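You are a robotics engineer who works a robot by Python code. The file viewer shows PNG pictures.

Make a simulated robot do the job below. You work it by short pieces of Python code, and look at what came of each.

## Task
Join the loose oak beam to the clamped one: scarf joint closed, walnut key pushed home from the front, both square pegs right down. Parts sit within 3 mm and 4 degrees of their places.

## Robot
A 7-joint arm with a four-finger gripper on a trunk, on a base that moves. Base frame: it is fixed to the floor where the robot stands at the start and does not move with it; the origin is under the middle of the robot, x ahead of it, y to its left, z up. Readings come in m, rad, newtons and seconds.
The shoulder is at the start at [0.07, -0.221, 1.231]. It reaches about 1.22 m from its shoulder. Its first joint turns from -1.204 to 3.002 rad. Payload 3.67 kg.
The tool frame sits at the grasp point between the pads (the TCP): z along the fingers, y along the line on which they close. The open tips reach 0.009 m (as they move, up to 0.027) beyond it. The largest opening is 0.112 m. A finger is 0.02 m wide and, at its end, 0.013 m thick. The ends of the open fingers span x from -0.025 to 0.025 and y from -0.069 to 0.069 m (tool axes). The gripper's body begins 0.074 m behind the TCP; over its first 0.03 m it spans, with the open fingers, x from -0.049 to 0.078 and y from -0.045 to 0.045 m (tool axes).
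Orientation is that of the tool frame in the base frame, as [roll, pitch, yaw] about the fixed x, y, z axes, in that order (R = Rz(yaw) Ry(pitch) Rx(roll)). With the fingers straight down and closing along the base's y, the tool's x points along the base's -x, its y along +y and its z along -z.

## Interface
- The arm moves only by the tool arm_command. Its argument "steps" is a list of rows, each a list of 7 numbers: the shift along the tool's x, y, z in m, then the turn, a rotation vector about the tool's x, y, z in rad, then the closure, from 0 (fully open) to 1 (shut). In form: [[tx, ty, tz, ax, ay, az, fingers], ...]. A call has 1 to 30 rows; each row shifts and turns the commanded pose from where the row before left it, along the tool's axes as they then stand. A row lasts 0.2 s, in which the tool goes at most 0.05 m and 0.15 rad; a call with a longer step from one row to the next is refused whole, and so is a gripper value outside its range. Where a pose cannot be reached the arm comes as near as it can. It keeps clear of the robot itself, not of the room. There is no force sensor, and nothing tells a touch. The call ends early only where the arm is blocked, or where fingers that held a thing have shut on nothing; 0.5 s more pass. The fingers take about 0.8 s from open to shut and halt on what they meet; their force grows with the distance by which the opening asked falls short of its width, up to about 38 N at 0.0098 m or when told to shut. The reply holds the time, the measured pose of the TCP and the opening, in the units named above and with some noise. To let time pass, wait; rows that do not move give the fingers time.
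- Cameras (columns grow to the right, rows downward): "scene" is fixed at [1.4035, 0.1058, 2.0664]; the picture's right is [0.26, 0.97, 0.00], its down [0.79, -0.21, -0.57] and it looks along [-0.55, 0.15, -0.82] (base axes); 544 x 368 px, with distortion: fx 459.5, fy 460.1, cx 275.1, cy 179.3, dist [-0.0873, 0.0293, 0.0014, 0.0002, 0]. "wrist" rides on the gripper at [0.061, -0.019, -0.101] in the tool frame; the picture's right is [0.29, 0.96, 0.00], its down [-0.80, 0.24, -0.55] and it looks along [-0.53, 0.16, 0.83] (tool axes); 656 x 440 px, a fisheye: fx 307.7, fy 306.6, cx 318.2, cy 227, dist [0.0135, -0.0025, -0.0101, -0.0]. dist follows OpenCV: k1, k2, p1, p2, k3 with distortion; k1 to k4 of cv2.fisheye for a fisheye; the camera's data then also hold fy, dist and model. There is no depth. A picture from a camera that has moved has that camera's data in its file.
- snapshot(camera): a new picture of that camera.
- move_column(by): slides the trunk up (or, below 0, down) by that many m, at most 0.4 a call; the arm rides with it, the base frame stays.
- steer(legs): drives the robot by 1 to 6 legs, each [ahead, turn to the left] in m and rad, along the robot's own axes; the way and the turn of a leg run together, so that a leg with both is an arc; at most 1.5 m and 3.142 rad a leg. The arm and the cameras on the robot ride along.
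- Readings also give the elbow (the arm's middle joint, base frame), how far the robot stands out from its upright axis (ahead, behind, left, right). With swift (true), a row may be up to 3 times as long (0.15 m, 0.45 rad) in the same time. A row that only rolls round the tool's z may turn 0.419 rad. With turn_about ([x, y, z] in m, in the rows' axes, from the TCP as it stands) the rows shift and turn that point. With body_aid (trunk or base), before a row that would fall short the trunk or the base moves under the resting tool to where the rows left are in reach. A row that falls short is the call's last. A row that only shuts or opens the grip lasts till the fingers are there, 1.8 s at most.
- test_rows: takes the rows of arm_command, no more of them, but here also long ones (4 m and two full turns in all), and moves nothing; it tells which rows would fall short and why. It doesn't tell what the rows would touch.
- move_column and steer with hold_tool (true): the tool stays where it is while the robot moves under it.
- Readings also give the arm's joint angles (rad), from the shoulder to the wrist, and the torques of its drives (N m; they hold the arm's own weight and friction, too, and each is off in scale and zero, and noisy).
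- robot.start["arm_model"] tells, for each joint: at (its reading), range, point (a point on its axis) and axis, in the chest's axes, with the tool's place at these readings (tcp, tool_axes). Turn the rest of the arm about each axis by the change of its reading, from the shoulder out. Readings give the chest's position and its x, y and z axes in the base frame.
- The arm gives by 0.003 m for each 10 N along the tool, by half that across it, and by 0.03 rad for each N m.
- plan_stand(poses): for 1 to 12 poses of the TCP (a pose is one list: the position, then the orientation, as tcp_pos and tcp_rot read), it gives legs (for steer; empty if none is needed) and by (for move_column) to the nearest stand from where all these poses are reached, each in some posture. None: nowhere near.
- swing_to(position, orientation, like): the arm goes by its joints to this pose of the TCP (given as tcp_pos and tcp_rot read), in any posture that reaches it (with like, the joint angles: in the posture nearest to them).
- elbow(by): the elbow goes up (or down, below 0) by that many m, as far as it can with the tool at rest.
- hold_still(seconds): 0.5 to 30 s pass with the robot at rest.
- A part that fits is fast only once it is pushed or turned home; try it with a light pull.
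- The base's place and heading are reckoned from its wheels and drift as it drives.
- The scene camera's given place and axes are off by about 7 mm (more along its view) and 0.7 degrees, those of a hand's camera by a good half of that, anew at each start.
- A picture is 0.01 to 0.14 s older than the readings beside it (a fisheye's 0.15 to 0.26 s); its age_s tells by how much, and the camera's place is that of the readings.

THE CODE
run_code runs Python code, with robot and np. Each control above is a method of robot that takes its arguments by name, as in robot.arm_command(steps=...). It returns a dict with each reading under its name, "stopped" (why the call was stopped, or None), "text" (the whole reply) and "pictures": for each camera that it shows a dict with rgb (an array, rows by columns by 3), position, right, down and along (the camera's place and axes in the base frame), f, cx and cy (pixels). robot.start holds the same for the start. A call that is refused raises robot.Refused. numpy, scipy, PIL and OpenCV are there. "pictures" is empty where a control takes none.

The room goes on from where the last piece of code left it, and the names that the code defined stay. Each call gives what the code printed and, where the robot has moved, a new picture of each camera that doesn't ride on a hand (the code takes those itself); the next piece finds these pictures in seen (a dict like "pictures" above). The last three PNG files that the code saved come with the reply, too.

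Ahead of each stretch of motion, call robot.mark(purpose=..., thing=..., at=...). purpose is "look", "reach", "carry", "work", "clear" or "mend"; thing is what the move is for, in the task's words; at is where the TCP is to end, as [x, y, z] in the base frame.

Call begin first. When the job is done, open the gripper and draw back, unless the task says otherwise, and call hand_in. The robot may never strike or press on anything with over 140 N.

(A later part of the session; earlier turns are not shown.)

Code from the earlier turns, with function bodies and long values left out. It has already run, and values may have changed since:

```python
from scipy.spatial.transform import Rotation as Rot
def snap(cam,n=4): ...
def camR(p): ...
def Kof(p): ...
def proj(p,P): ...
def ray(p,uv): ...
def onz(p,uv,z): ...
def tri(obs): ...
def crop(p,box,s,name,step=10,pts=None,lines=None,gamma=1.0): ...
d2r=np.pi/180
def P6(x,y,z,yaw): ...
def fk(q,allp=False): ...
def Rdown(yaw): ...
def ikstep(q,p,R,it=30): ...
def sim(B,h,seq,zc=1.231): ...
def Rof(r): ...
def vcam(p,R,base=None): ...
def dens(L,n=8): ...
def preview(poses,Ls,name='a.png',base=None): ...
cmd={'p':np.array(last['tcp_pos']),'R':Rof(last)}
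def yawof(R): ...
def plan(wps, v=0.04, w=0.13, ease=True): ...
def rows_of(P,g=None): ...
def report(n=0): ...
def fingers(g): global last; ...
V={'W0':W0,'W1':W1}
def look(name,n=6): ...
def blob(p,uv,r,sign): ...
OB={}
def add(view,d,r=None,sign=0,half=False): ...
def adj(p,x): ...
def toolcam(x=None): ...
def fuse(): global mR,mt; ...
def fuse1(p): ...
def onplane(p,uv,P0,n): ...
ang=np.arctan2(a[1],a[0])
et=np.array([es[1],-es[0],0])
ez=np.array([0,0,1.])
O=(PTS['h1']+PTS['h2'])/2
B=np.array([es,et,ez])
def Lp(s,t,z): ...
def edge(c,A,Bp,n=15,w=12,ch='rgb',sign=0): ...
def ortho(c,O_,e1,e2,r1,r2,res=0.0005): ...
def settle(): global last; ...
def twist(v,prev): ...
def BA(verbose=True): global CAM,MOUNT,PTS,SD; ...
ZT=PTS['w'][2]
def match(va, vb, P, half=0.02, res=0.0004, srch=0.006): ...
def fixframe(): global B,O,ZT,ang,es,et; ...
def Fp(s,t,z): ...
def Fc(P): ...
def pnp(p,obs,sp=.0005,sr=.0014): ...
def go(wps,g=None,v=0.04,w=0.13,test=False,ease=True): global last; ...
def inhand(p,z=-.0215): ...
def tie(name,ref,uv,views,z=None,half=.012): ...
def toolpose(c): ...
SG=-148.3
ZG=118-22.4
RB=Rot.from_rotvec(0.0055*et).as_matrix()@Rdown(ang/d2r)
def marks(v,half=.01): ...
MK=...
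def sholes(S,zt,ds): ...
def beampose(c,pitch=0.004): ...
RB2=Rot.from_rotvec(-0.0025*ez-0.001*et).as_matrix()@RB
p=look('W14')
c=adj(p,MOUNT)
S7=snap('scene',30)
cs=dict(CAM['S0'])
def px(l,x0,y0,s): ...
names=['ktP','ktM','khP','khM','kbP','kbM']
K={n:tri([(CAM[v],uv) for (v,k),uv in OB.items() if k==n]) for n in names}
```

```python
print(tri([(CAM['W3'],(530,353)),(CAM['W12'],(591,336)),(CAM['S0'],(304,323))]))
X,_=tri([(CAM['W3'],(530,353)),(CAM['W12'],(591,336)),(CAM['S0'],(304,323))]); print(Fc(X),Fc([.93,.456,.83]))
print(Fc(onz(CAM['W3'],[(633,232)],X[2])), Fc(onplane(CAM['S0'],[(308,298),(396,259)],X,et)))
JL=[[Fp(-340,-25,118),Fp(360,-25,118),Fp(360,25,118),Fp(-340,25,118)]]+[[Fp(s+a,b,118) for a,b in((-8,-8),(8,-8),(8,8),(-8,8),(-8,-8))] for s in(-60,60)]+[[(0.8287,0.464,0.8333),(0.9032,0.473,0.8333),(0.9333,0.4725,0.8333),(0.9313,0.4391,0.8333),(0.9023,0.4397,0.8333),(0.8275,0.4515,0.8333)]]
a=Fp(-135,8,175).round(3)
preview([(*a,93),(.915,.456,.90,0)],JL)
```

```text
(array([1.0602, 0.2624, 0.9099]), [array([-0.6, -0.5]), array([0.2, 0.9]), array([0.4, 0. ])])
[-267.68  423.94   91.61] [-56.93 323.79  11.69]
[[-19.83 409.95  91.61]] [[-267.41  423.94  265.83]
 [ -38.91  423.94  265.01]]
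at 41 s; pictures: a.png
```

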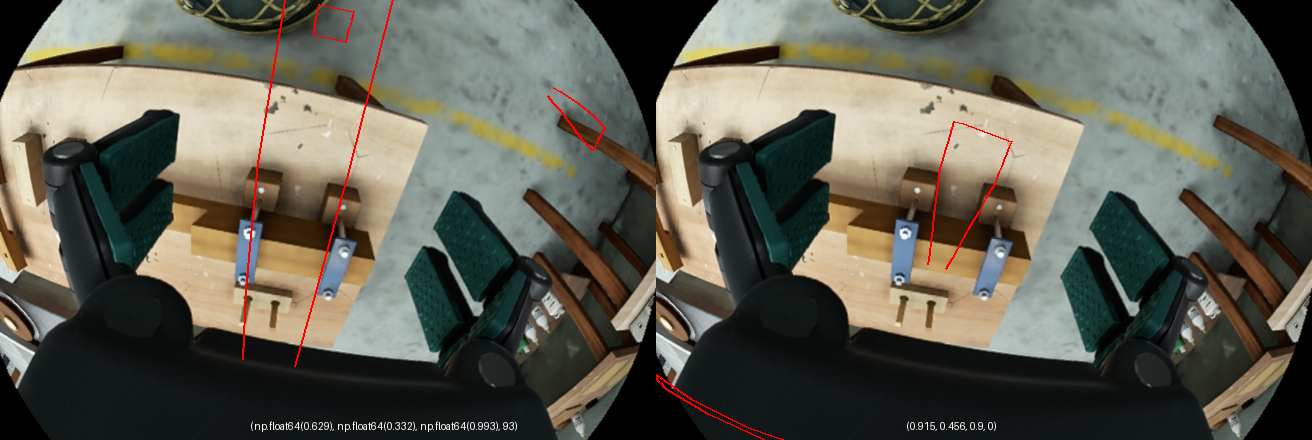

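```python
ct=toolcam()
print('pad tops',onplane(ct,[(234,153),(407,205),(324.5,180),(329.5,183),(108,153),(505,259)],np.array([.025,0,0]),np.array([1.,0,0])))
print('hand rear/front',Fc(onplane(CAM['S0'],[(255.5,160),(258,172),(296.5,145),(260,148)],O,et))-[-164.5,0,97.6])
up=Fp(-126,12,178)
robot.mark(purpose='clear',thing='loose oak beam',at=up.tolist())
fingers(0.25)
go([(Fp(-142,2,142),Rdown(ang/d2r)),(up,Rdown(ang/d2r+4))],v=.025); settle()
p=look('W15'); fuse1(p); c=adj(p,MOUNT)
sq=lambda s,z,h=7.8:[Fp(s+a*h,b*h,z) for a,b in((-1,-1),(1,-1),(1,1),(-1,1),(-1,-1))]
crop(p,(0,0,656,440),2,'a.png',step=50,pts=proj(c,[PTS[k] for k in PTS if k[0]!='L']))
u=proj(c,Fp(-60,0,118))[0].astype(int); crop(p,(u[0]-35,max(0,u[1]-35),u[0]+35,u[1]+35),14,'b.png',step=5,gamma=.45,lines=[proj(c,sq(-60,118))])
S8=snap('scene',20); sholes(S8,118,0)
```

```text
pad tops [[ 0.025  -0.0276 -0.0174]
 [ 0.025   0.0247 -0.0209]
 [ 0.025  -0.0009 -0.02  ]
 [ 0.025   0.0005 -0.0211]
 [ 0.025  -0.058  -0.0348]
 [ 0.025   0.0553 -0.0369]]
hand rear/front [[-53.65  -0.   138.3 ]
 [-48.69  -0.    79.36]
 [ 71.73  -0.   140.49]
 [-38.42   0.   182.96]]
rows 1 t 41.7 stopped None tcp [0.6237, 0.322, 0.9127] err mm [ 1.1  0.3 -1.6] mrad [-4.4 -1.2  1.4] gap 0.084 
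  q [1.946, 0.593, 0.923, 2.213, 1.574, 1.045, -0.106] tau [46.15, -5.41, 9.66, -1.37, -0.21, 0.06, -0.61]
rows 6 t 43.3 stopped None tcp [0.6325, 0.3399, 0.9953] err mm [ 0.7 -1.8 -1. ] mrad [-5.7 -1.9 -0.8] gap 0.084 
  q [2.049, 0.586, 1.005, 2.197, 1.744, 1.124, -0.237] tau [44.81, -6.57, 9.51, -4.16, -0.22, 0.13, -0.61]
rows 0 t 43.8 stopped None tcp [0.6326, 0.3397, 0.9951] err mm [ 0.8 -2.  -1.2] mrad [-5.7 -1.9 -0.8] gap 0.084 
  q [2.049, 0.586, 1.005, 2.197, 1.744, 1.124, -0.236] tau [44.53, -6.13, 9.79, -3.41, -0.17, 0.11, -0.61]
W15 mount vs cmd [ 0.0595 -0.0179 -0.0983] [ 0.0004 -0.0064 -0.0002]
scene holes [array([-67.84,  -3.63, 118.  ]), array([ 61.14,  -0.29, 118.  ])]
at 44 s; pictures: scene, a.png, b.png
```

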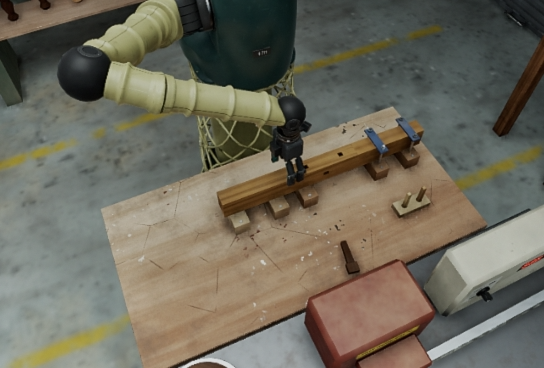

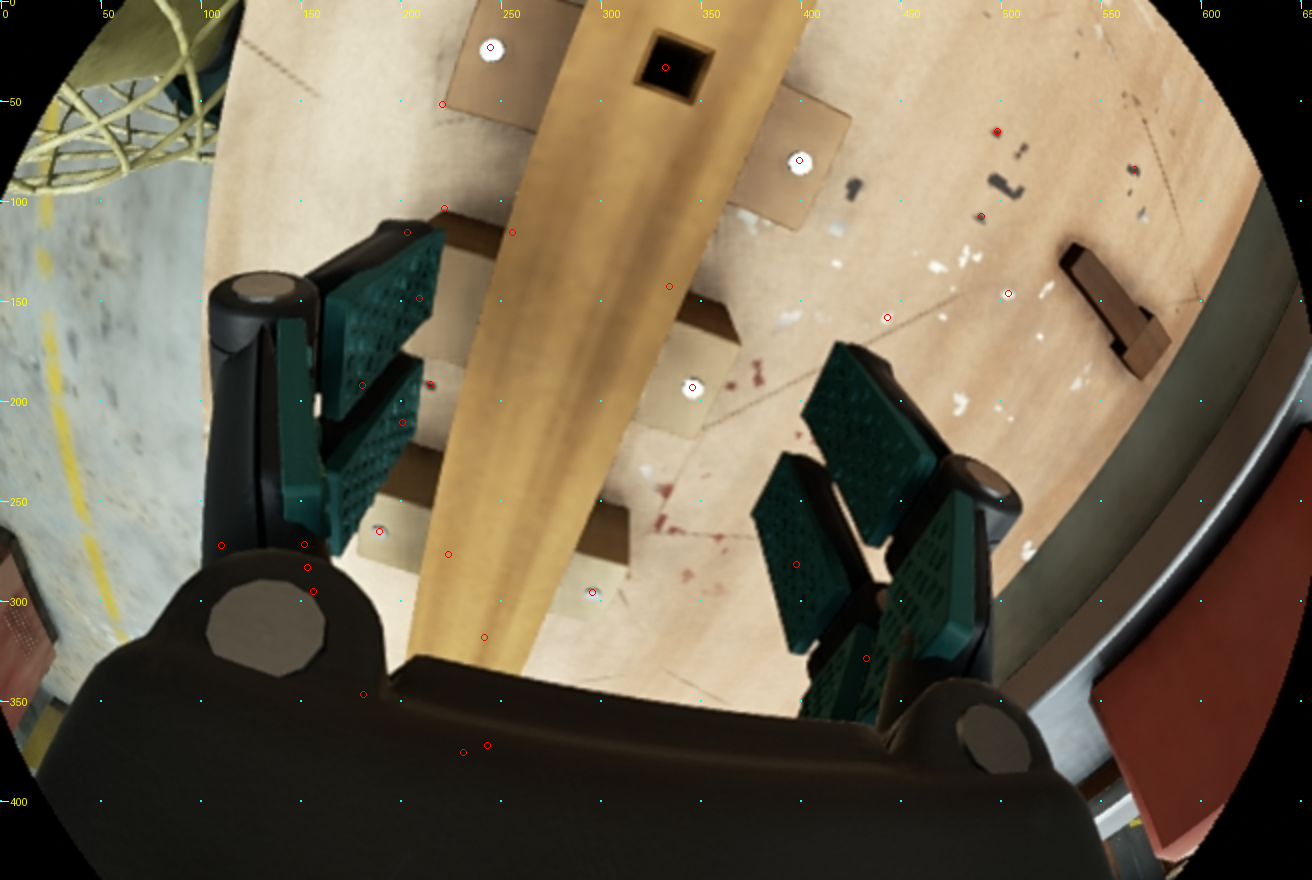

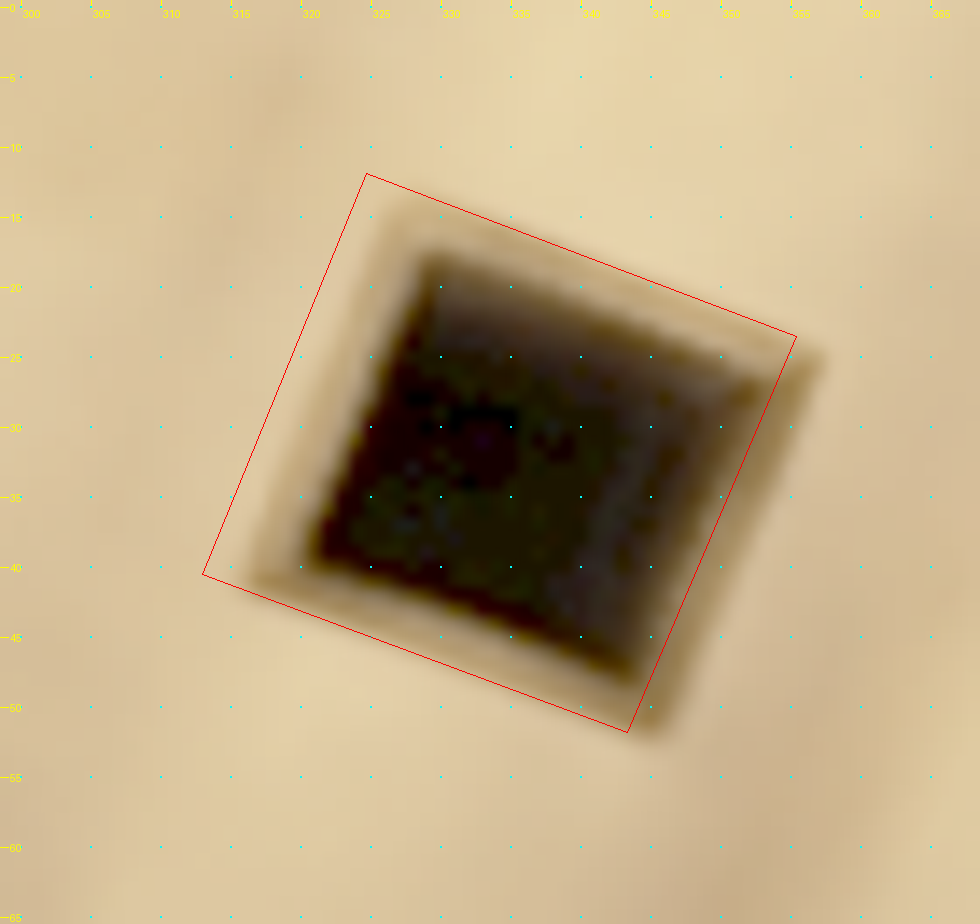

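```python
def auto(v,d):
    cc=adj(V[v],MOUNT)
    for k,(r,sg) in d.items(): OB[(v,k)]=np.array(blob(V[v],proj(cc,PTS[k])[0],r,sg))
auto('W15',{'b3n':(9,1),'b3f':(9,1),'b2f':(8,1),'b1f':(6,1),'b1n':(6,1),'s3':(5,-1),'w4':(7,1)}); marks('W15'); OB.pop(('W15','w4'))
BA(False); fixframe(); c=CAM['W15']
print({k:Fc(PTS[k]) for k in('b3n','b3f','b2n','b2f','b1n','b1f','h1','h2','tipN','tipF')})
print('hole',Fc(onz(c,px([(396,196),(828,352),(662,745),(240,590)],299,0,14),ZT+.1185)))
for t in(-25,25):
    e=edge(c,Fp(-50,t,118),Fp(-280,t,118),ch='sat',w=5); X=Fc(onz(c,e,ZT+.1185)); print(X[:,1])
c3=CAM['W3']
for t in(-25,25):
    e=edge(c3,Fp(-20,t,92),Fp(-115,t,92),ch='y' if t<0 else 'sat',w=2.5); X=Fc(onz(c3,e,ZT+.0923)); print(X[:,1])
# the machine's lower edge
for v,uv in(('W15',(545,348)),('W3',(530,353)),('W12',(591,336))): print(v,proj(CAM[v],X0:=np.array([1.0602,0.2624,0.9099])),uv)
print(Fc(onz(c,[(580,302),(620,250),(652,211)],0.9099)),Fc(onz(c3,[(560,318),(600,270),(633,232)],0.9099)))
```

```text
s1 W15 [-1.   0.2] 0.99 | 
s2 W15 [-0.9  0.1] 1.0 | 
w1 W15 [-0.7  0.2] 0.98 | 
w3 W15 [-0.8  0. ] 0.99 | 
mount [0.0042 0.0019 0.0033 0.005  0.0039 0.0019] sd [0.0002 0.0003 0.0009 0.0014 0.0014 0.0012] cost 72.21689132605934 fing [-0.0002 -0.      0.     -0.0001]
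S0 [-0.0045  0.0006  0.0087  0.0068 -0.0034  0.0107  0.005 ] rms 0.25 []
W0 [-0.     -0.0007 -0.0006  0.     -0.0001  0.0024  0.005 ] rms 0.27 []
W1 [-0.0001  0.0001 -0.0005  0.     -0.0005 -0.0002 -0.0022] rms 0.17 []
W10 [ 0.0003  0.0007 -0.0004 -0.001   0.0008  0.0001  0.005 ] rms 0.17 []
W11 [-0.0005  0.0001 -0.0001 -0.0001 -0.0014 -0.0006  0.005 ] rms 0.11 []
W12 [ 0.0005 -0.0004  0.0003  0.0003  0.0005 -0.0005  0.005 ] rms 0.17 []
W13 [ 0.0002  0.0002  0.0002 -0.0005  0.0001  0.      0.005 ] rms 0.11 []
W14 [-0.0003 -0.0002  0.      0.0004 -0.0009 -0.0001  0.005 ] rms 0.17 []
W15 [-0.0002 -0.0003 -0.0001  0.0014  0.0005  0.0007  0.005 ] rms 0.17 []
W2 [0.0003 0.     0.0001 0.0006 0.0008 0.0005 0.0145] rms 0.15 []
W3 [ 0.0004  0.      0.     -0.0016  0.0012  0.0003  0.0087] rms 0.16 []
W4 [-0.0005  0.0002  0.0017 -0.0004  0.0008 -0.     -0.0015] rms 0.25 [('w6', array([-0.1, -1.1]))]
W5 [ 0.0007 -0.     -0.0003 -0.0024  0.0018 -0.0005  0.0276] rms 0.13 []
W6 [-0.0002 -0.0001 -0.0003  0.0002 -0.0016 -0.      0.005 ] rms 0.17 []
W7 [ 0.0001  0.0005  0.0004 -0.0007  0.0001  0.0001  0.005 ] rms 0.18 []
W8 [ 0.0004 -0.0008 -0.0002  0.0022  0.0013 -0.0005  0.005 ] rms 0.15 []
W9 [-0.0001  0.0002  0.0001 -0.0002 -0.0003 -0.0001  0.005 ] rms 0.07 []
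O [0.6015 0.4644 0.8184] ang 98.49625407579052 scale 0.9978695451324431 rms 0.47572801858488334
{'b3n': array([-69.6 , -57.71,  50.97]), 'b3f': array([-69.72,  58.33,  50.44]), 'b2n': array([-169.55,  -58.16,   50.75]), 'b2f': array([-169.61,   57.83,   51.02]), 'b1n': array([-299.72,  -58.18,   50.81]), 'b1f': array([-299.5 ,   57.61,   50.8 ]), 'h1': array([-59.69,   0.29,  92.58]), 'h2': array([59.83,  0.06, 76.22]), 'tipN': array([-120.99,  -24.98,   92.4 ]), 'tipF': array([-121.58,   25.79,   91.8 ])}
hole [[-52.09  -6.94 118.5 ]
 [-51.75   8.58 118.5 ]
 [-67.2    8.65 118.5 ]
 [-67.29  -6.78 118.5 ]]
[-25.03 -24.99 -24.58 -24.57 -24.66 -24.88 -24.52 -25.57 -24.94 -25.21 -25.3  -24.63 -24.54 -24.43]
[26.23 26.1  26.13 25.69 25.93 25.52 25.61 25.58 26.84 25.85 25.75 25.35 25.14 25.15 25.16]
[-24.58 -24.57 -24.64 -24.64 -24.7  -24.57 -24.69 -24.76 -24.69 -24.75 -24.68 -24.82 -24.88 -24.67 -24.74]
[25.32 25.33 25.26 25.54 24.35 25.83 25.76 25.91 25.77 25.71 25.86 25.13 25.21 25.59 26.05]
W15 [[545.2878 349.5452]] (545, 348)
W3 [[529.4373 352.4968]] (530, 353)
W12 [[591.3248 337.0898]] (591, 336)
[[-173.23  389.61   91.5 ]
 [ -87.76  384.78   91.5 ]
 [ -20.29  405.2    91.5 ]] [[-186.89  405.27   91.5 ]
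 [ -93.38  395.8    91.5 ]
 [ -19.9   409.83   91.5 ]]
at 44 s; pictures: none, as the robot has not moved
```

```python
Lm=[dens([Fp(-268,424,265),Fp(-268,424,91),Fp(-38,424,91),Fp(-38,424,265)],20),dens([Fp(-400,380,0),Fp(200,380,0)],30)]
crop(V['W15'],(480,80,656,440),3,'a.png',gamma=.7,step=20,lines=[proj(CAM['W15'],L) for L in Lm])
crop(V['W3'],(480,80,656,440),3,'b.png',gamma=.7,step=20,lines=[proj(CAM['W3'],L) for L in Lm])
```

```text
at 44 s; pictures: a.png, b.png
```

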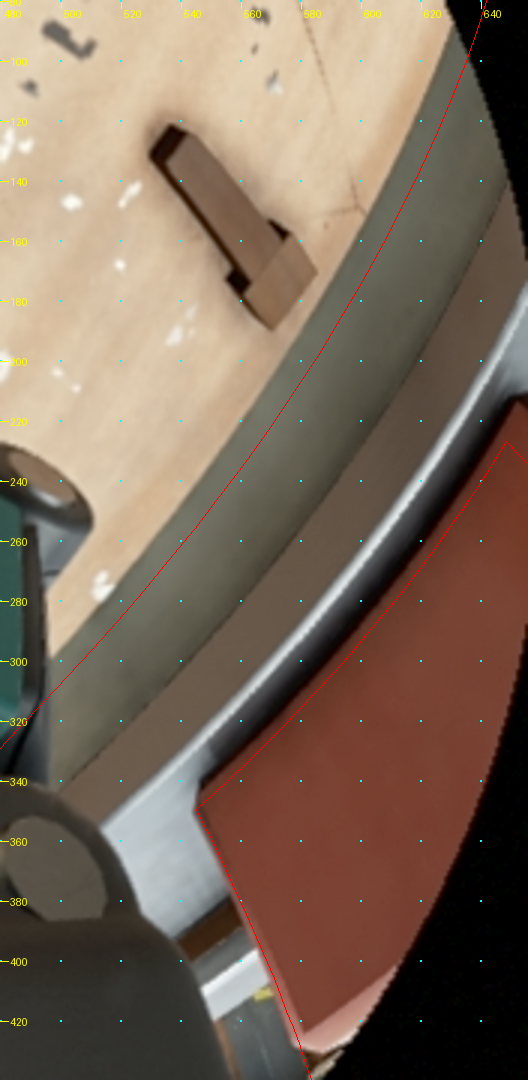

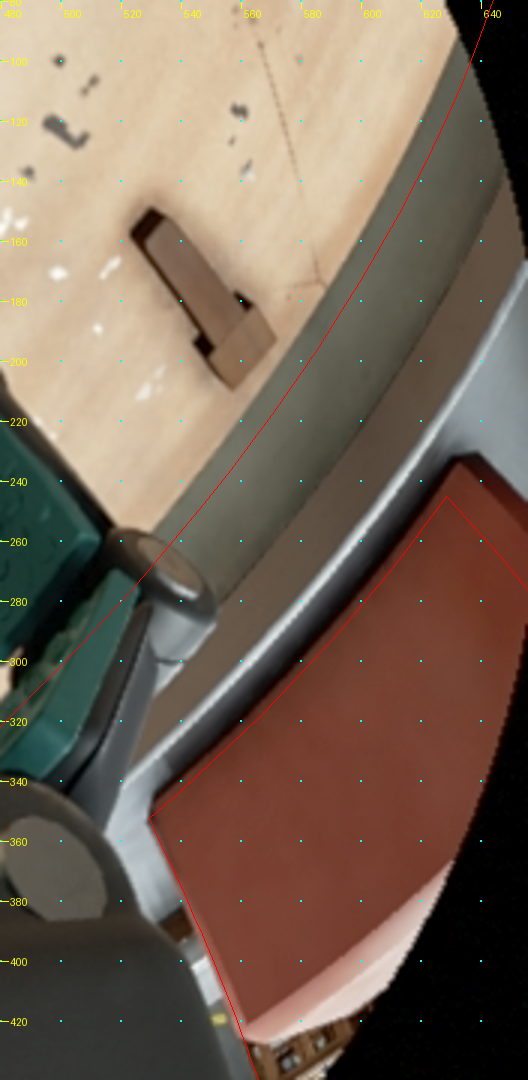

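```python
ka=178.3*d2r; kx=np.array([np.cos(ka),np.sin(ka),0]); ky=np.array([kx[1],-kx[0],0]); KS=np.array([0.9020,0.4562,ZT])
kg=KS-0.027*kx+0.0295*ez
robot.mark(purpose='reach',thing='walnut key',at=kg.tolist())
wps=[(np.array([.77,.40,.985]),Rdown(140)),(kg+0.016*kx+0.05*ez,Rdown(178.3))]
go(wps+[(kg,Rdown(178.3))],test=True)
go(wps,g=0.42); settle()
p=look('W16'); fuse1(p); c=adj(p,MOUNT)
Kp=lambda a,b,z:KS+(a*kx+b*ky+z*ez)/1e3
KO=[(-30,-16.7),(0,-16.7),(0,-10.8),(70,-8.8),(70,8.8),(0,10.8),(0,16.7),(-30,16.7),(-30,-16.7)]
crop(p,(0,0,656,440),2,'a.png',step=50,pts=proj(c,[PTS[k] for k in PTS if k[0]!='L']))
crop(p,(260,0,400,220),6,'b.png',gamma=.7,lines=[proj(c,dens([Kp(a,b,15) for a,b in KO]))])
```

```text
14 every row is in reach
rows 12 t 46.7 stopped None tcp [0.9146, 0.4568, 0.8982] err mm [1.6 0.9 0.3] mrad [-0.6 -1.   1.1] gap 0.0648 
  q [1.693, 0.269, 1.138, 1.326, 1.792, 1.218, -2.025] tau [65.39, -2.1, 11.29, -4.06, -0.18, 0.09, -0.66]
rows 0 t 47.2 stopped None tcp [0.9146, 0.4564, 0.8977] err mm [ 1.6  0.5 -0.2] mrad [-0.7 -3.   1.1] gap 0.0648 
  q [1.695, 0.269, 1.138, 1.328, 1.792, 1.218, -2.025] tau [63.89, -2.41, 11.25, -4.47, -0.31, 0.09, -0.69]
W16 mount vs cmd [ 0.0599 -0.0191 -0.0998] [ 0.002  -0.0013 -0.0024]
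at 47 s; pictures: scene, a.png, b.png
```

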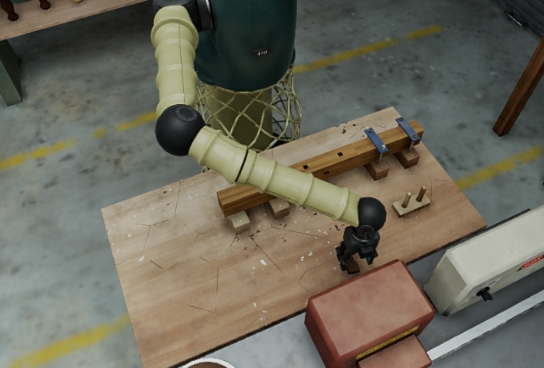

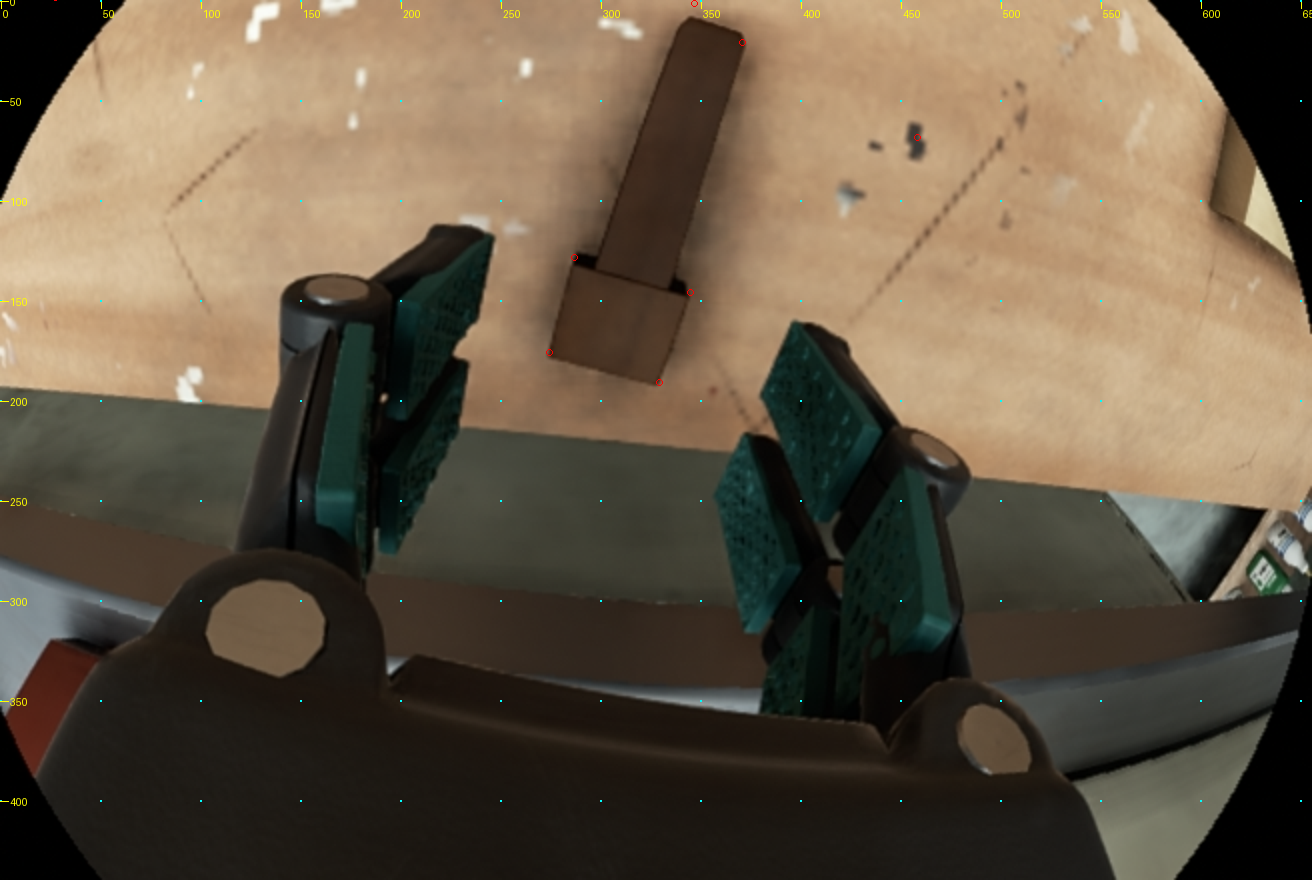

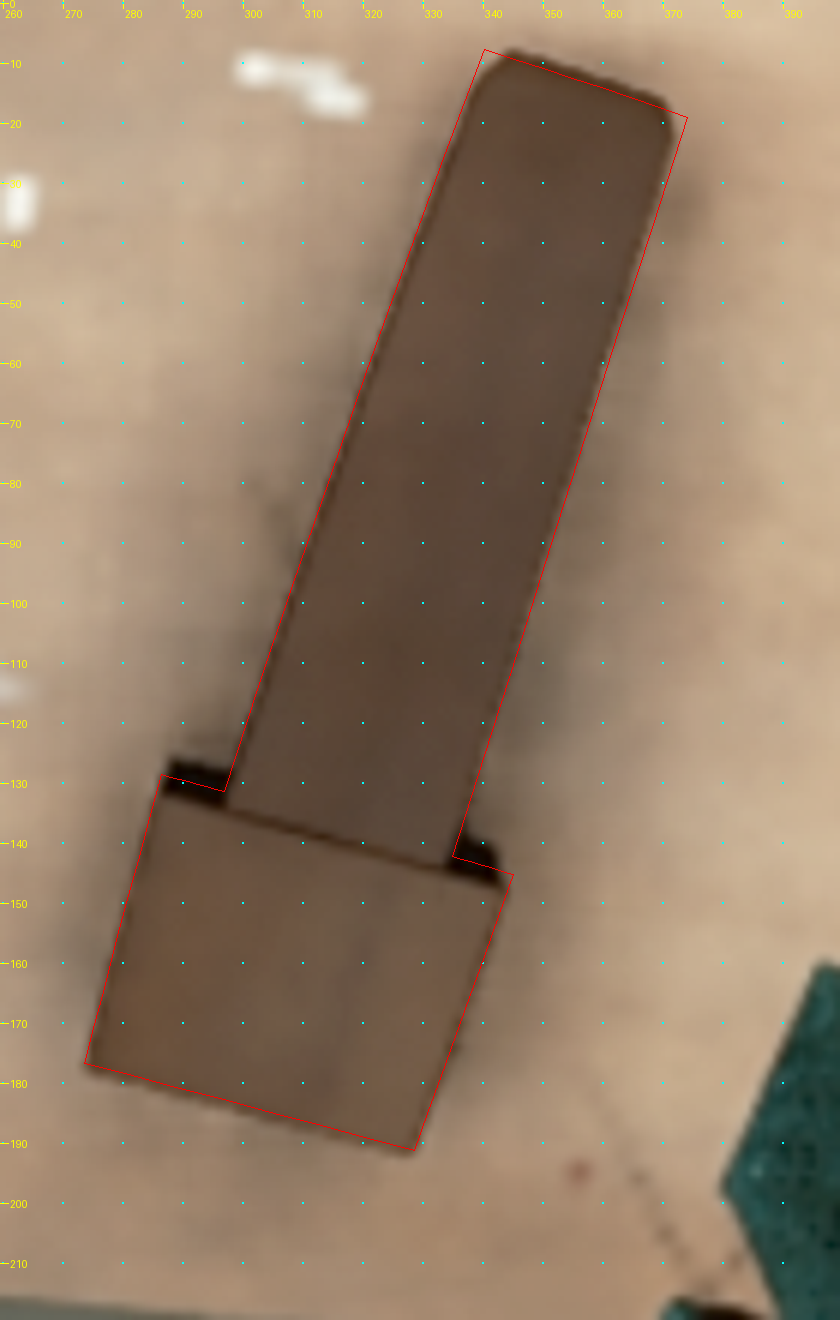

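```python
add('W16',dict(zip(['khM','khP','kbM','kbP'],px([(159,794),(511,889),(82,1071),(416,1157)],260,0,6))))
for k in [k for k in OB if k[1] in('ktP','ktM')]: OB.pop(k)
CAM['W16']=c
for nm,uv in(('s3',(458,70)),('w8',(263,33.5)),('w9',(180,38.5)),('w10',(423,97)),('w11',(309,13))):
    tie(nm+'b','W16',uv,['W3','W15','W12'],half=.009)
BA(False); fixframe(); c=CAM['W16']; KB=np.array([kx,ky,ez]); Kc=lambda P:((np.array(P)-KS)@KB.T*1e3).round(2)
print(Kc([PTS[k] for k in('khM','khP','kbM','kbP')])); print('bottom',Kc(onz(c,px([(170,756),(497,847)],260,0,6),ZT)))
Q=onz(c,px([(226,805),(446,866),(477,82),(676,140),(510,47),(665,97)],260,0,6),ZT+.014); print(Kc(Q))
n=np.cross(Q[2]-Q[0],ez); n/=np.linalg.norm(n)
for v in('W14','W13','W12','W15'):
    cc=CAM[v]
    for z in(0,.014):
        a=Q[0]*.85+Q[2]*.15;b=Q[0]*.1+Q[2]*.9;a[2]=b[2]=ZT+z
        e=edge(cc,a,b,n=8,w=1.8,ch='y',sign=0); print(v,z,Kc(onplane(cc,e,Q[0],n))[:,2])
crop(V['W2'],(275,322,310,348),24,'a.png',gamma=.6,step=5)
print('tip end',Kc(onplane(CAM['W2'],[(292.3,331.6),(292.3,336.6)],Q[4],kx)))
```

```text
s3b W3 [ 0.5 -1.3] 0.99 | s3b W15 [ 0.2 -1.5] 0.99 | s3b W12 [ 0.6 -1.1] 0.99 | 
w8b W3 [ 0.2 -1.2] 0.98 | w8b W15 [ 0.2 -1.8] 0.98 | w8b W12 [ 0.3 -1.2] 0.99 | 
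w9b W3 [ 0.5 -0.7] 0.53 | w9b W15 [ 0.1 -1.9] 0.98 | w9b W12 [ 0.1 -1.3] 0.98 | 
w10b W3 [ 0.5 -1.2] 0.98 | w10b W15 [ 0.2 -1.6] 0.98 | w10b W12 [ 0.6 -1.2] 0.98 | 
w11b W3 [ 0.5 -1.2] 0.54 | w11b W15 [ 0.4 -1.6] 0.54 | w11b W12 [ 0.5 -1.2] 0.54 | 
mount [0.0042 0.0019 0.003  0.0047 0.0045 0.0028] sd [0.0002 0.0003 0.0007 0.0014 0.0012 0.0009] cost 73.44032591661899 fing [-0.0002 -0.      0.0002 -0.    ]
S0 [-0.0048  0.0004  0.0067  0.0066 -0.0031  0.0108  0.005 ] rms 0.25 []
W0 [ 0.0002 -0.0009 -0.0006 -0.0005 -0.0008  0.0018  0.005 ] rms 0.26 []
W1 [-0.0001  0.0002 -0.0006 -0.0005 -0.0005 -0.0003 -0.0014] rms 0.17 []
W10 [ 0.0003  0.0007 -0.0004 -0.0009  0.0009  0.0001  0.005 ] rms 0.17 []
W11 [-0.0005  0.0001 -0.0001 -0.0001 -0.0014 -0.0007  0.005 ] rms 0.11 []
W12 [ 0.0006 -0.0004  0.0003  0.0002  0.0003 -0.0003  0.005 ] rms 0.17 []
W13 [ 0.0003  0.0002  0.0003 -0.0006  0.0001  0.0001  0.005 ] rms 0.12 []
W14 [-0.0002 -0.0002  0.0001  0.0004 -0.0008 -0.      0.005 ] rms 0.18 []
W15 [-0.0002 -0.0002 -0.0001  0.0013  0.0009  0.0009  0.005 ] rms 0.16 []
W16 [ 0.0001 -0.0002 -0.0002  0.0005  0.0003  0.0003  0.005 ] rms 0.12 []
W2 [0.0004 0.0001 0.0002 0.0003 0.0006 0.0004 0.0151] rms 0.15 []
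W3 [ 0.0005  0.      0.     -0.0016  0.0012  0.0002  0.0088] rms 0.15 []
W4 [-0.0005  0.0003  0.0017 -0.0003  0.0007 -0.0001 -0.0016] rms 0.25 [('w6', array([-0.1, -1.1]))]
W5 [ 0.0007 -0.     -0.0003 -0.0023  0.0018 -0.0006  0.0275] rms 0.13 []
W6 [-0.0001 -0.0001 -0.0003  0.0002 -0.0016  0.      0.005 ] rms 0.17 []
W7 [ 0.0001  0.0005  0.0004 -0.0007  0.0001  0.0001  0.005 ] rms 0.18 []
W8 [ 0.0004 -0.0008 -0.0002  0.0022  0.0012 -0.0005  0.005 ] rms 0.15 []
W9 [-0.0001  0.0002  0.0001 -0.0002 -0.0002 -0.      0.005 ] rms 0.07 []
O [0.6017 0.4647 0.8184] ang 98.48127649295026 scale 0.9989946174431771 rms 0.46929492303192677
[[ -1.46 -16.28  14.76]
 [ -0.98  16.93  15.25]
 [-30.25 -16.46  15.28]
 [-29.92  17.06  15.79]]
bottom [[ -1.77 -16.51  -0.04]
 [ -1.61  17.16  -0.04]]
[[ -1.07 -10.15  13.96]
 [ -0.97  10.85  13.96]
 [ 67.75  -8.29  13.96]
 [ 68.45   8.9   13.96]
 [ 71.63  -6.66  13.96]
 [ 71.79   6.83  13.96]]
W14 0 [0.54 0.81 0.8  0.78 0.77 1.02 1.   0.98]
W14 0.014 [14.77 14.75 14.74 14.73 14.96 14.94 14.92 14.91]
W13 0 [-0.04  0.72  0.46  0.69  0.68  0.67  0.89  0.42]
W13 0.014 [14.68 14.67 14.66 14.65 14.86 14.84 14.83 14.81]
W12 0 [0.93 0.92 1.22 1.2  1.18 0.87 1.15 1.13]
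W12 0.014 [15.17 14.86 14.84 14.83 14.82 14.81 15.07 15.05]
W15 0 [-0.04  0.49  1.    0.99  0.98  1.46  0.95  1.43]
W15 0.014 [13.96 14.45 14.45 14.44 14.43 14.43 14.88 14.42]
tip end [[71.63 -0.07  2.18]
 [71.63  0.41 12.75]]
at 47 s; pictures: a.png
```

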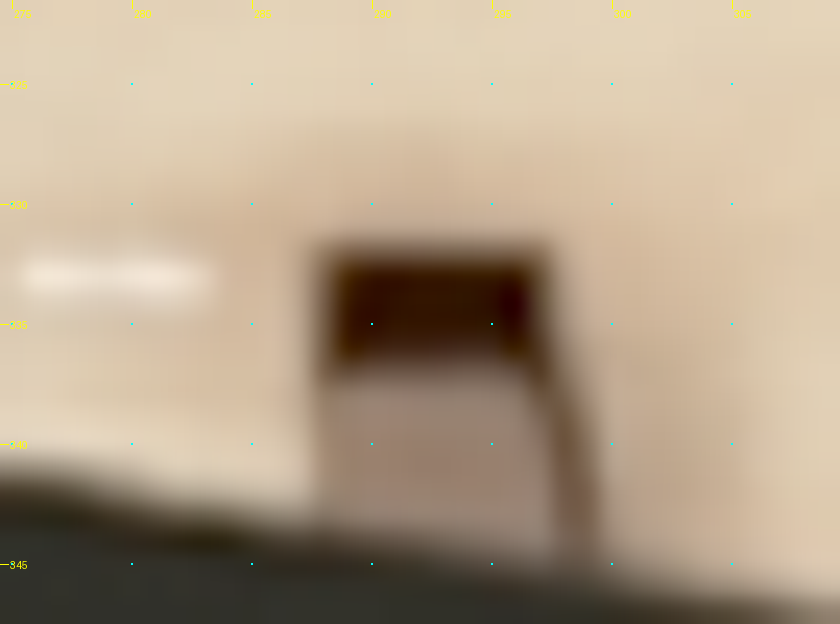

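```python
go([(Kp(-27,0,29.5),Rdown(178.3))],v=.02)
fingers(1.0)
p=look('W17'); fuse1(p); c=adj(p,MOUNT)
ct=toolcam(); ct['rgb']=p['rgb']
KO=[(-29,-16.7),(0,-16.7),(0,-10.5),(69.5,-8.6),(73,-6.7),(73,6.7),(69.5,8.6),(0,10.5),(0,16.7),(-29,16.7),(-29,-16.7)]
crop(p,(180,0,500,320),4,'b.png',gamma=.6,step=20,lines=[proj(ct,dens([((a+27)/1e3,b/1e3,.0145) for a,b in KO]))])
```

```text
rows 5 t 48.7 stopped None tcp [0.9307, 0.4556, 0.8472] err mm [ 1.7  0.2 -0.7] mrad [-0.6 -1.   1.1] gap 0.0648 
  q [1.628, 0.241, 1.124, 1.244, 1.773, 1.183, -2.066] tau [65.97, -2.27, 10.74, -3.83, -0.25, 0.08, -0.57]
rows 1 t 49.8 stopped None tcp [0.9303, 0.4554, 0.8469] err mm [ 1.3  0.  -1. ] mrad [ 0.6 -1.   1.1] gap 0.034 
  q [1.628, 0.243, 1.124, 1.246, 1.773, 1.182, -2.066] tau [64.96, -3.01, 10.75, -3.55, -0.17, 0.13, -0.6]
W17 mount vs cmd [ 0.0597 -0.0197 -0.1004] [ 0.0005  0.0005 -0.0016]
at 50 s; pictures: scene, b.png
```

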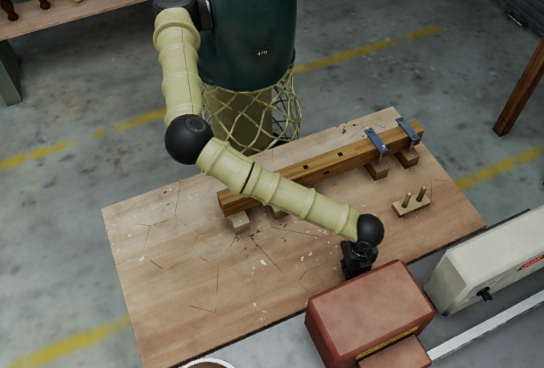

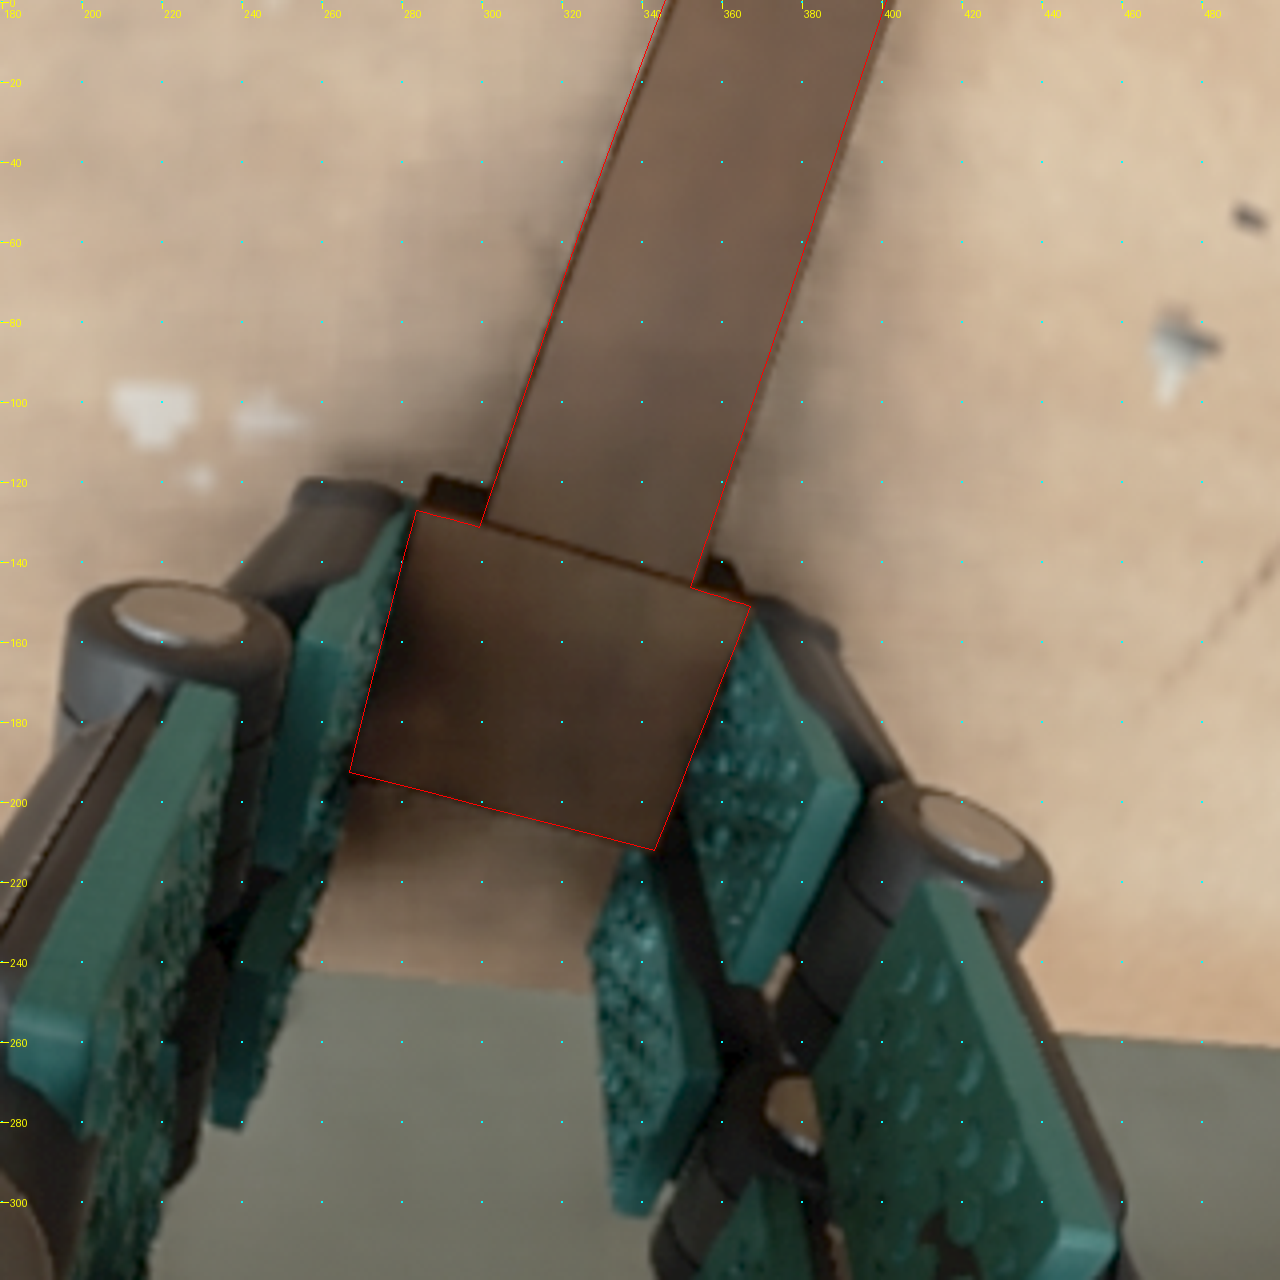

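```python
def keyfit(p,x0=(27.2,0,14.2,0,0),amax=50):
    ct=toolcam(); ct['rgb']=p['rgb']; x0=np.array(x0,float)
    def kp(x,a,b): return np.array([x[0]+a-b*x[3],x[1]+b+a*x[3],x[2]+a*x[4]])/1e3
    hw=lambda a:10.5-1.9*a/69.5
    segs=[((6,-hw(6)),(amax,-hw(amax))),((8,hw(8)),(amax,hw(amax))),((0,-16),(0,-11.5)),((-29,-12),(-29,12))]
    E=[edge(ct,kp(x0,*a),kp(x0,*b),n=10,w=4 if i<2 else 3,ch='y') for i,(a,b) in enumerate(segs)]
    X=[onplane(ct,e,np.array([0,0,x0[2]/1e3]),ez)*1e3 for e in E]
    f=[np.polyfit(x[:,0]-x0[0],x[:,1],1) for x in X[:2]]
    print('edges',f,'centre',np.mean(f,0),'shoulder',np.median(X[2][:,0]),'back',np.median(X[3][:,0]))
keyfit(V['W17']); pp,RR=toolpose(c); print(Kc(pp))
RK=Rdown(ang/d2r-90)
robot.mark(purpose='carry',thing='walnut key',at=Fp(0,-52,105.5).tolist())
k0=Fc(cmd['p']); print(k0)
wps=[(Fp(k0[0]+1,k0[1]-14,85),Rdown(175)),(Fp(-35,180,175),Rdown(125)),(Fp(-12,-10,190),Rdown(62)),(Fp(0,-130,160),Rdown(16)),(Fp(0,-135,106),RK)]
go(wps,w=.14,test=True)
P=plan(wps,w=.14); print(np.array([np.r_[Fc(a),Fc(a+R@np.array([.1,0,.029]))] for a,R in P]).round(0))
```

```text
edges [array([  0.0429, -10.9906]), array([-0.0248, 11.1577])] centre [0.009  0.0836] shoulder 27.436176085335056 back -2.299949334031819
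[-28.16  -0.6   29.11]
[-57.44 322.3   29.54]
25 every row is in reach
[[ -57.  319.   45.  -39.  221.   16.]
 [ -57.  312.   75.  -35.  215.   46.]
 [ -54.  293.  108.  -22.  198.   79.]
 [ -51.  273.  129.   -6.  183.  100.]
 [ -47.  254.  144.    9.  171.  115.]
 [ -44.  235.  156.   23.  160.  127.]
 [ -41.  216.  165.   35.  151.  136.]
 [ -37.  196.  171.   47.  142.  142.]
 [ -34.  175.  176.   57.  133.  147.]
 [ -31.  153.  179.   65.  123.  150.]
 [ -28.  129.  182.   71.  113.  153.]
 [ -25.  105.  184.   75.  103.  155.]
 [ -22.   81.  186.   77.   92.  157.]
 [ -19.   56.  188.   78.   81.  159.]
 [ -17.   32.  189.   76.   70.  160.]
 [ -14.    9.  190.   73.   59.  161.]
 [ -12.  -13.  190.   68.   48.  161.]
 [  -9.  -36.  189.   61.   35.  160.]
 [  -7.  -60.  187.   53.   20.  158.]
 [  -4.  -83.  183.   44.    4.  154.]
 [  -2. -105.  177.   34.  -11.  148.]
 [  -1. -122.  169.   22.  -25.  140.]
 [   0. -132.  153.   10.  -32.  124.]
 [   0. -135.  122.    3.  -35.   93.]
 [  -0. -135.  106.   -0.  -35.   77.]]
at 50 s; pictures: scene
```

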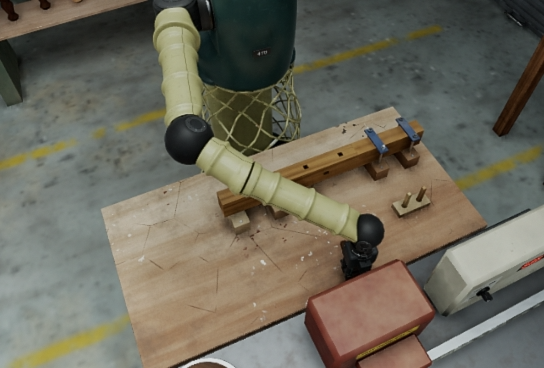

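```python
RK=Rdown(ang/d2r-90+0.4)
wps=[(Fp(k0[0]+1,k0[1]-14,85),Rdown(175)),(Fp(-35,180,175),Rdown(125)),(Fp(-12,-15,190),Rdown(62)),(Fp(0,-142,158),Rdown(16)),(Fp(0,-137,106),RK)]
go(wps,v=.032,w=.14); settle()
p=look('W18'); fuse1(p); c=adj(p,MOUNT); keyfit(p)
crop(p,(0,0,656,440),2,'a.png',step=50,pts=proj(c,[PTS[k] for k in PTS if k[0] not in 'Lk']))
```

```text
rows 26 t 55.4 stopped None tcp [0.4693, 0.4426, 0.9224] err mm [ 3.1 -1.9 -2. ] mrad [-4.2  3.4 -1. ] gap 0.034 
  q [2.157, 0.099, 0.864, 2.354, 1.637, 0.737, 1.943] tau [42.05, 2.56, 5.46, -1.86, -0.21, 0.08, -0.66]
rows 0 t 55.9 stopped None tcp [0.4671, 0.4435, 0.9213] err mm [ 0.9 -1.  -3.1] mrad [-4.2  3.4 -0. ] gap 0.034 
  q [2.157, 0.099, 0.864, 2.354, 1.635, 0.737, 1.944] tau [40.4, 2.83, 5.05, -2.41, -0.14, 0.11, -0.65]
W18 mount vs cmd [ 0.0638 -0.0171 -0.098 ] [-0.0048 -0.0053 -0.0027]
edges [array([  0.0401, -10.8801]), array([-0.0181, 10.8131])] centre [ 0.011  -0.0335] shoulder 27.593776679349702 back -1.9186128916787517
at 56 s; pictures: scene, a.png
```

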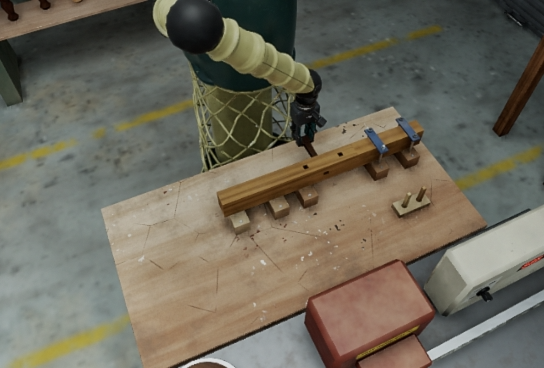

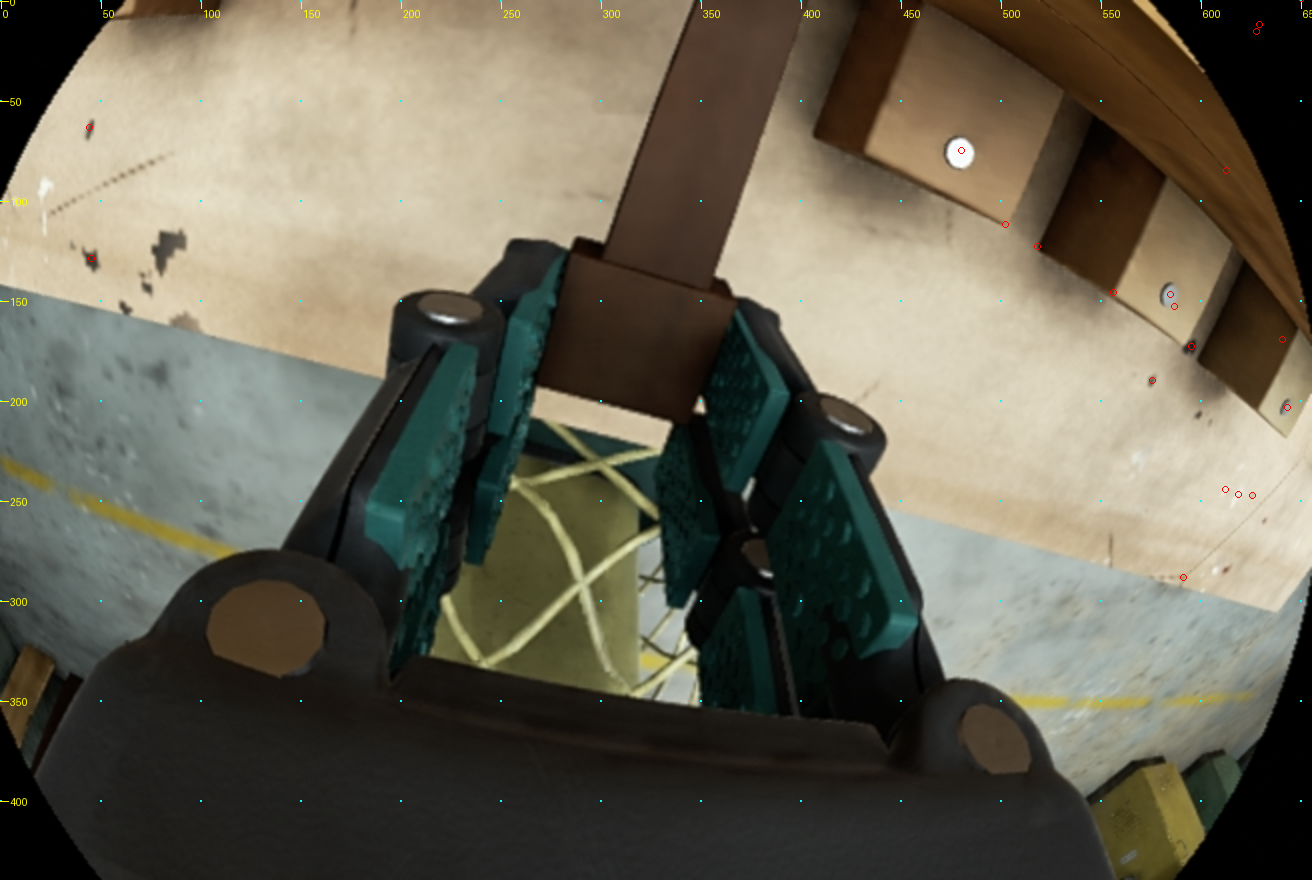

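```python
auto('W18',{'b3n':(11,1),'b2n':(9,1),'e1':(8,-1),'e2':(7,-1),'d3':(5,-1)})
crop(p,(400,0,656,230),5,'a.png',gamma=.7,pts=[OB[k] for k in OB if k[0]=='W18'],lines=[proj(c,dens([Fp(-10,-25,92),Fp(-121,-25,92),Fp(-110,-25,50),Fp(0,-25,50)],20))])
add('W18',{'b1n':(642.3,202.5),'c3t':(502.7,113.3)})
import io,contextlib
def BAq(v):
    f=io.StringIO()
    with contextlib.redirect_stdout(f): BA(False)
    print([l for l in f.getvalue().split('\n') if l.startswith(v+' ') or l.startswith('mount')]); fixframe()
BAq('W18')
def keypose(c):
    pp,RR=toolpose(c); rv=B@Rot.from_matrix(RR@Rdown(ang/d2r-90).T).as_rotvec()
    print('tcp',Fc(pp),'cmd',Fc(cmd['p']),'rot',(rv*1e3).round(1),'shoulder',Fc(pp+RR@[.0275,0,.0217]),'tip',Fc(pp+RR@[.1005,.0007,.0217]))
keypose(c);keypose(CAM['W18']); print({k:Fc(PTS[k]) for k in('h1','h2','stN','stF','tipN')})
```

```text
['mount [0.0041 0.002  0.0028 0.0048 0.0053 0.0028] sd [0.0002 0.0003 0.0006 0.0013 0.001  0.0008] cost 78.79278665058592 fing [-0.0001 -0.      0.0003 -0.    ]', 'W18 [-0.0002 -0.0002 -0.0004  0.0004  0.0001  0.0006  0.005 ] rms 0.27 []']
O [0.6016 0.4646 0.8185] ang 98.50594953381854 scale 0.9988280986594656 rms 0.46860303865971287
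tcp [  -1.44 -135.36  103.1 ] cmd [   0.08 -136.85  105.84] rot [ 4.9 -3.6  7.3] shoulder [  -1.32 -107.97   81.27] tip [ -1.49 -34.97  80.91]
tcp [  -1.08 -134.86  103.55] cmd [   0.08 -136.85  105.84] rot [ 4.2 -4.5  7.4] shoulder [  -0.98 -107.45   81.74] tip [ -1.14 -34.45  81.44]
{'h1': array([-59.79,   0.21,  92.67]), 'h2': array([59.84,  0.09, 76.29]), 'stN': array([-10.96, -23.86,  90.89]), 'stF': array([-9.25, 24.81, 92.65]), 'tipN': array([-121.16,  -25.07,   92.43])}
at 56 s; pictures: a.png
```

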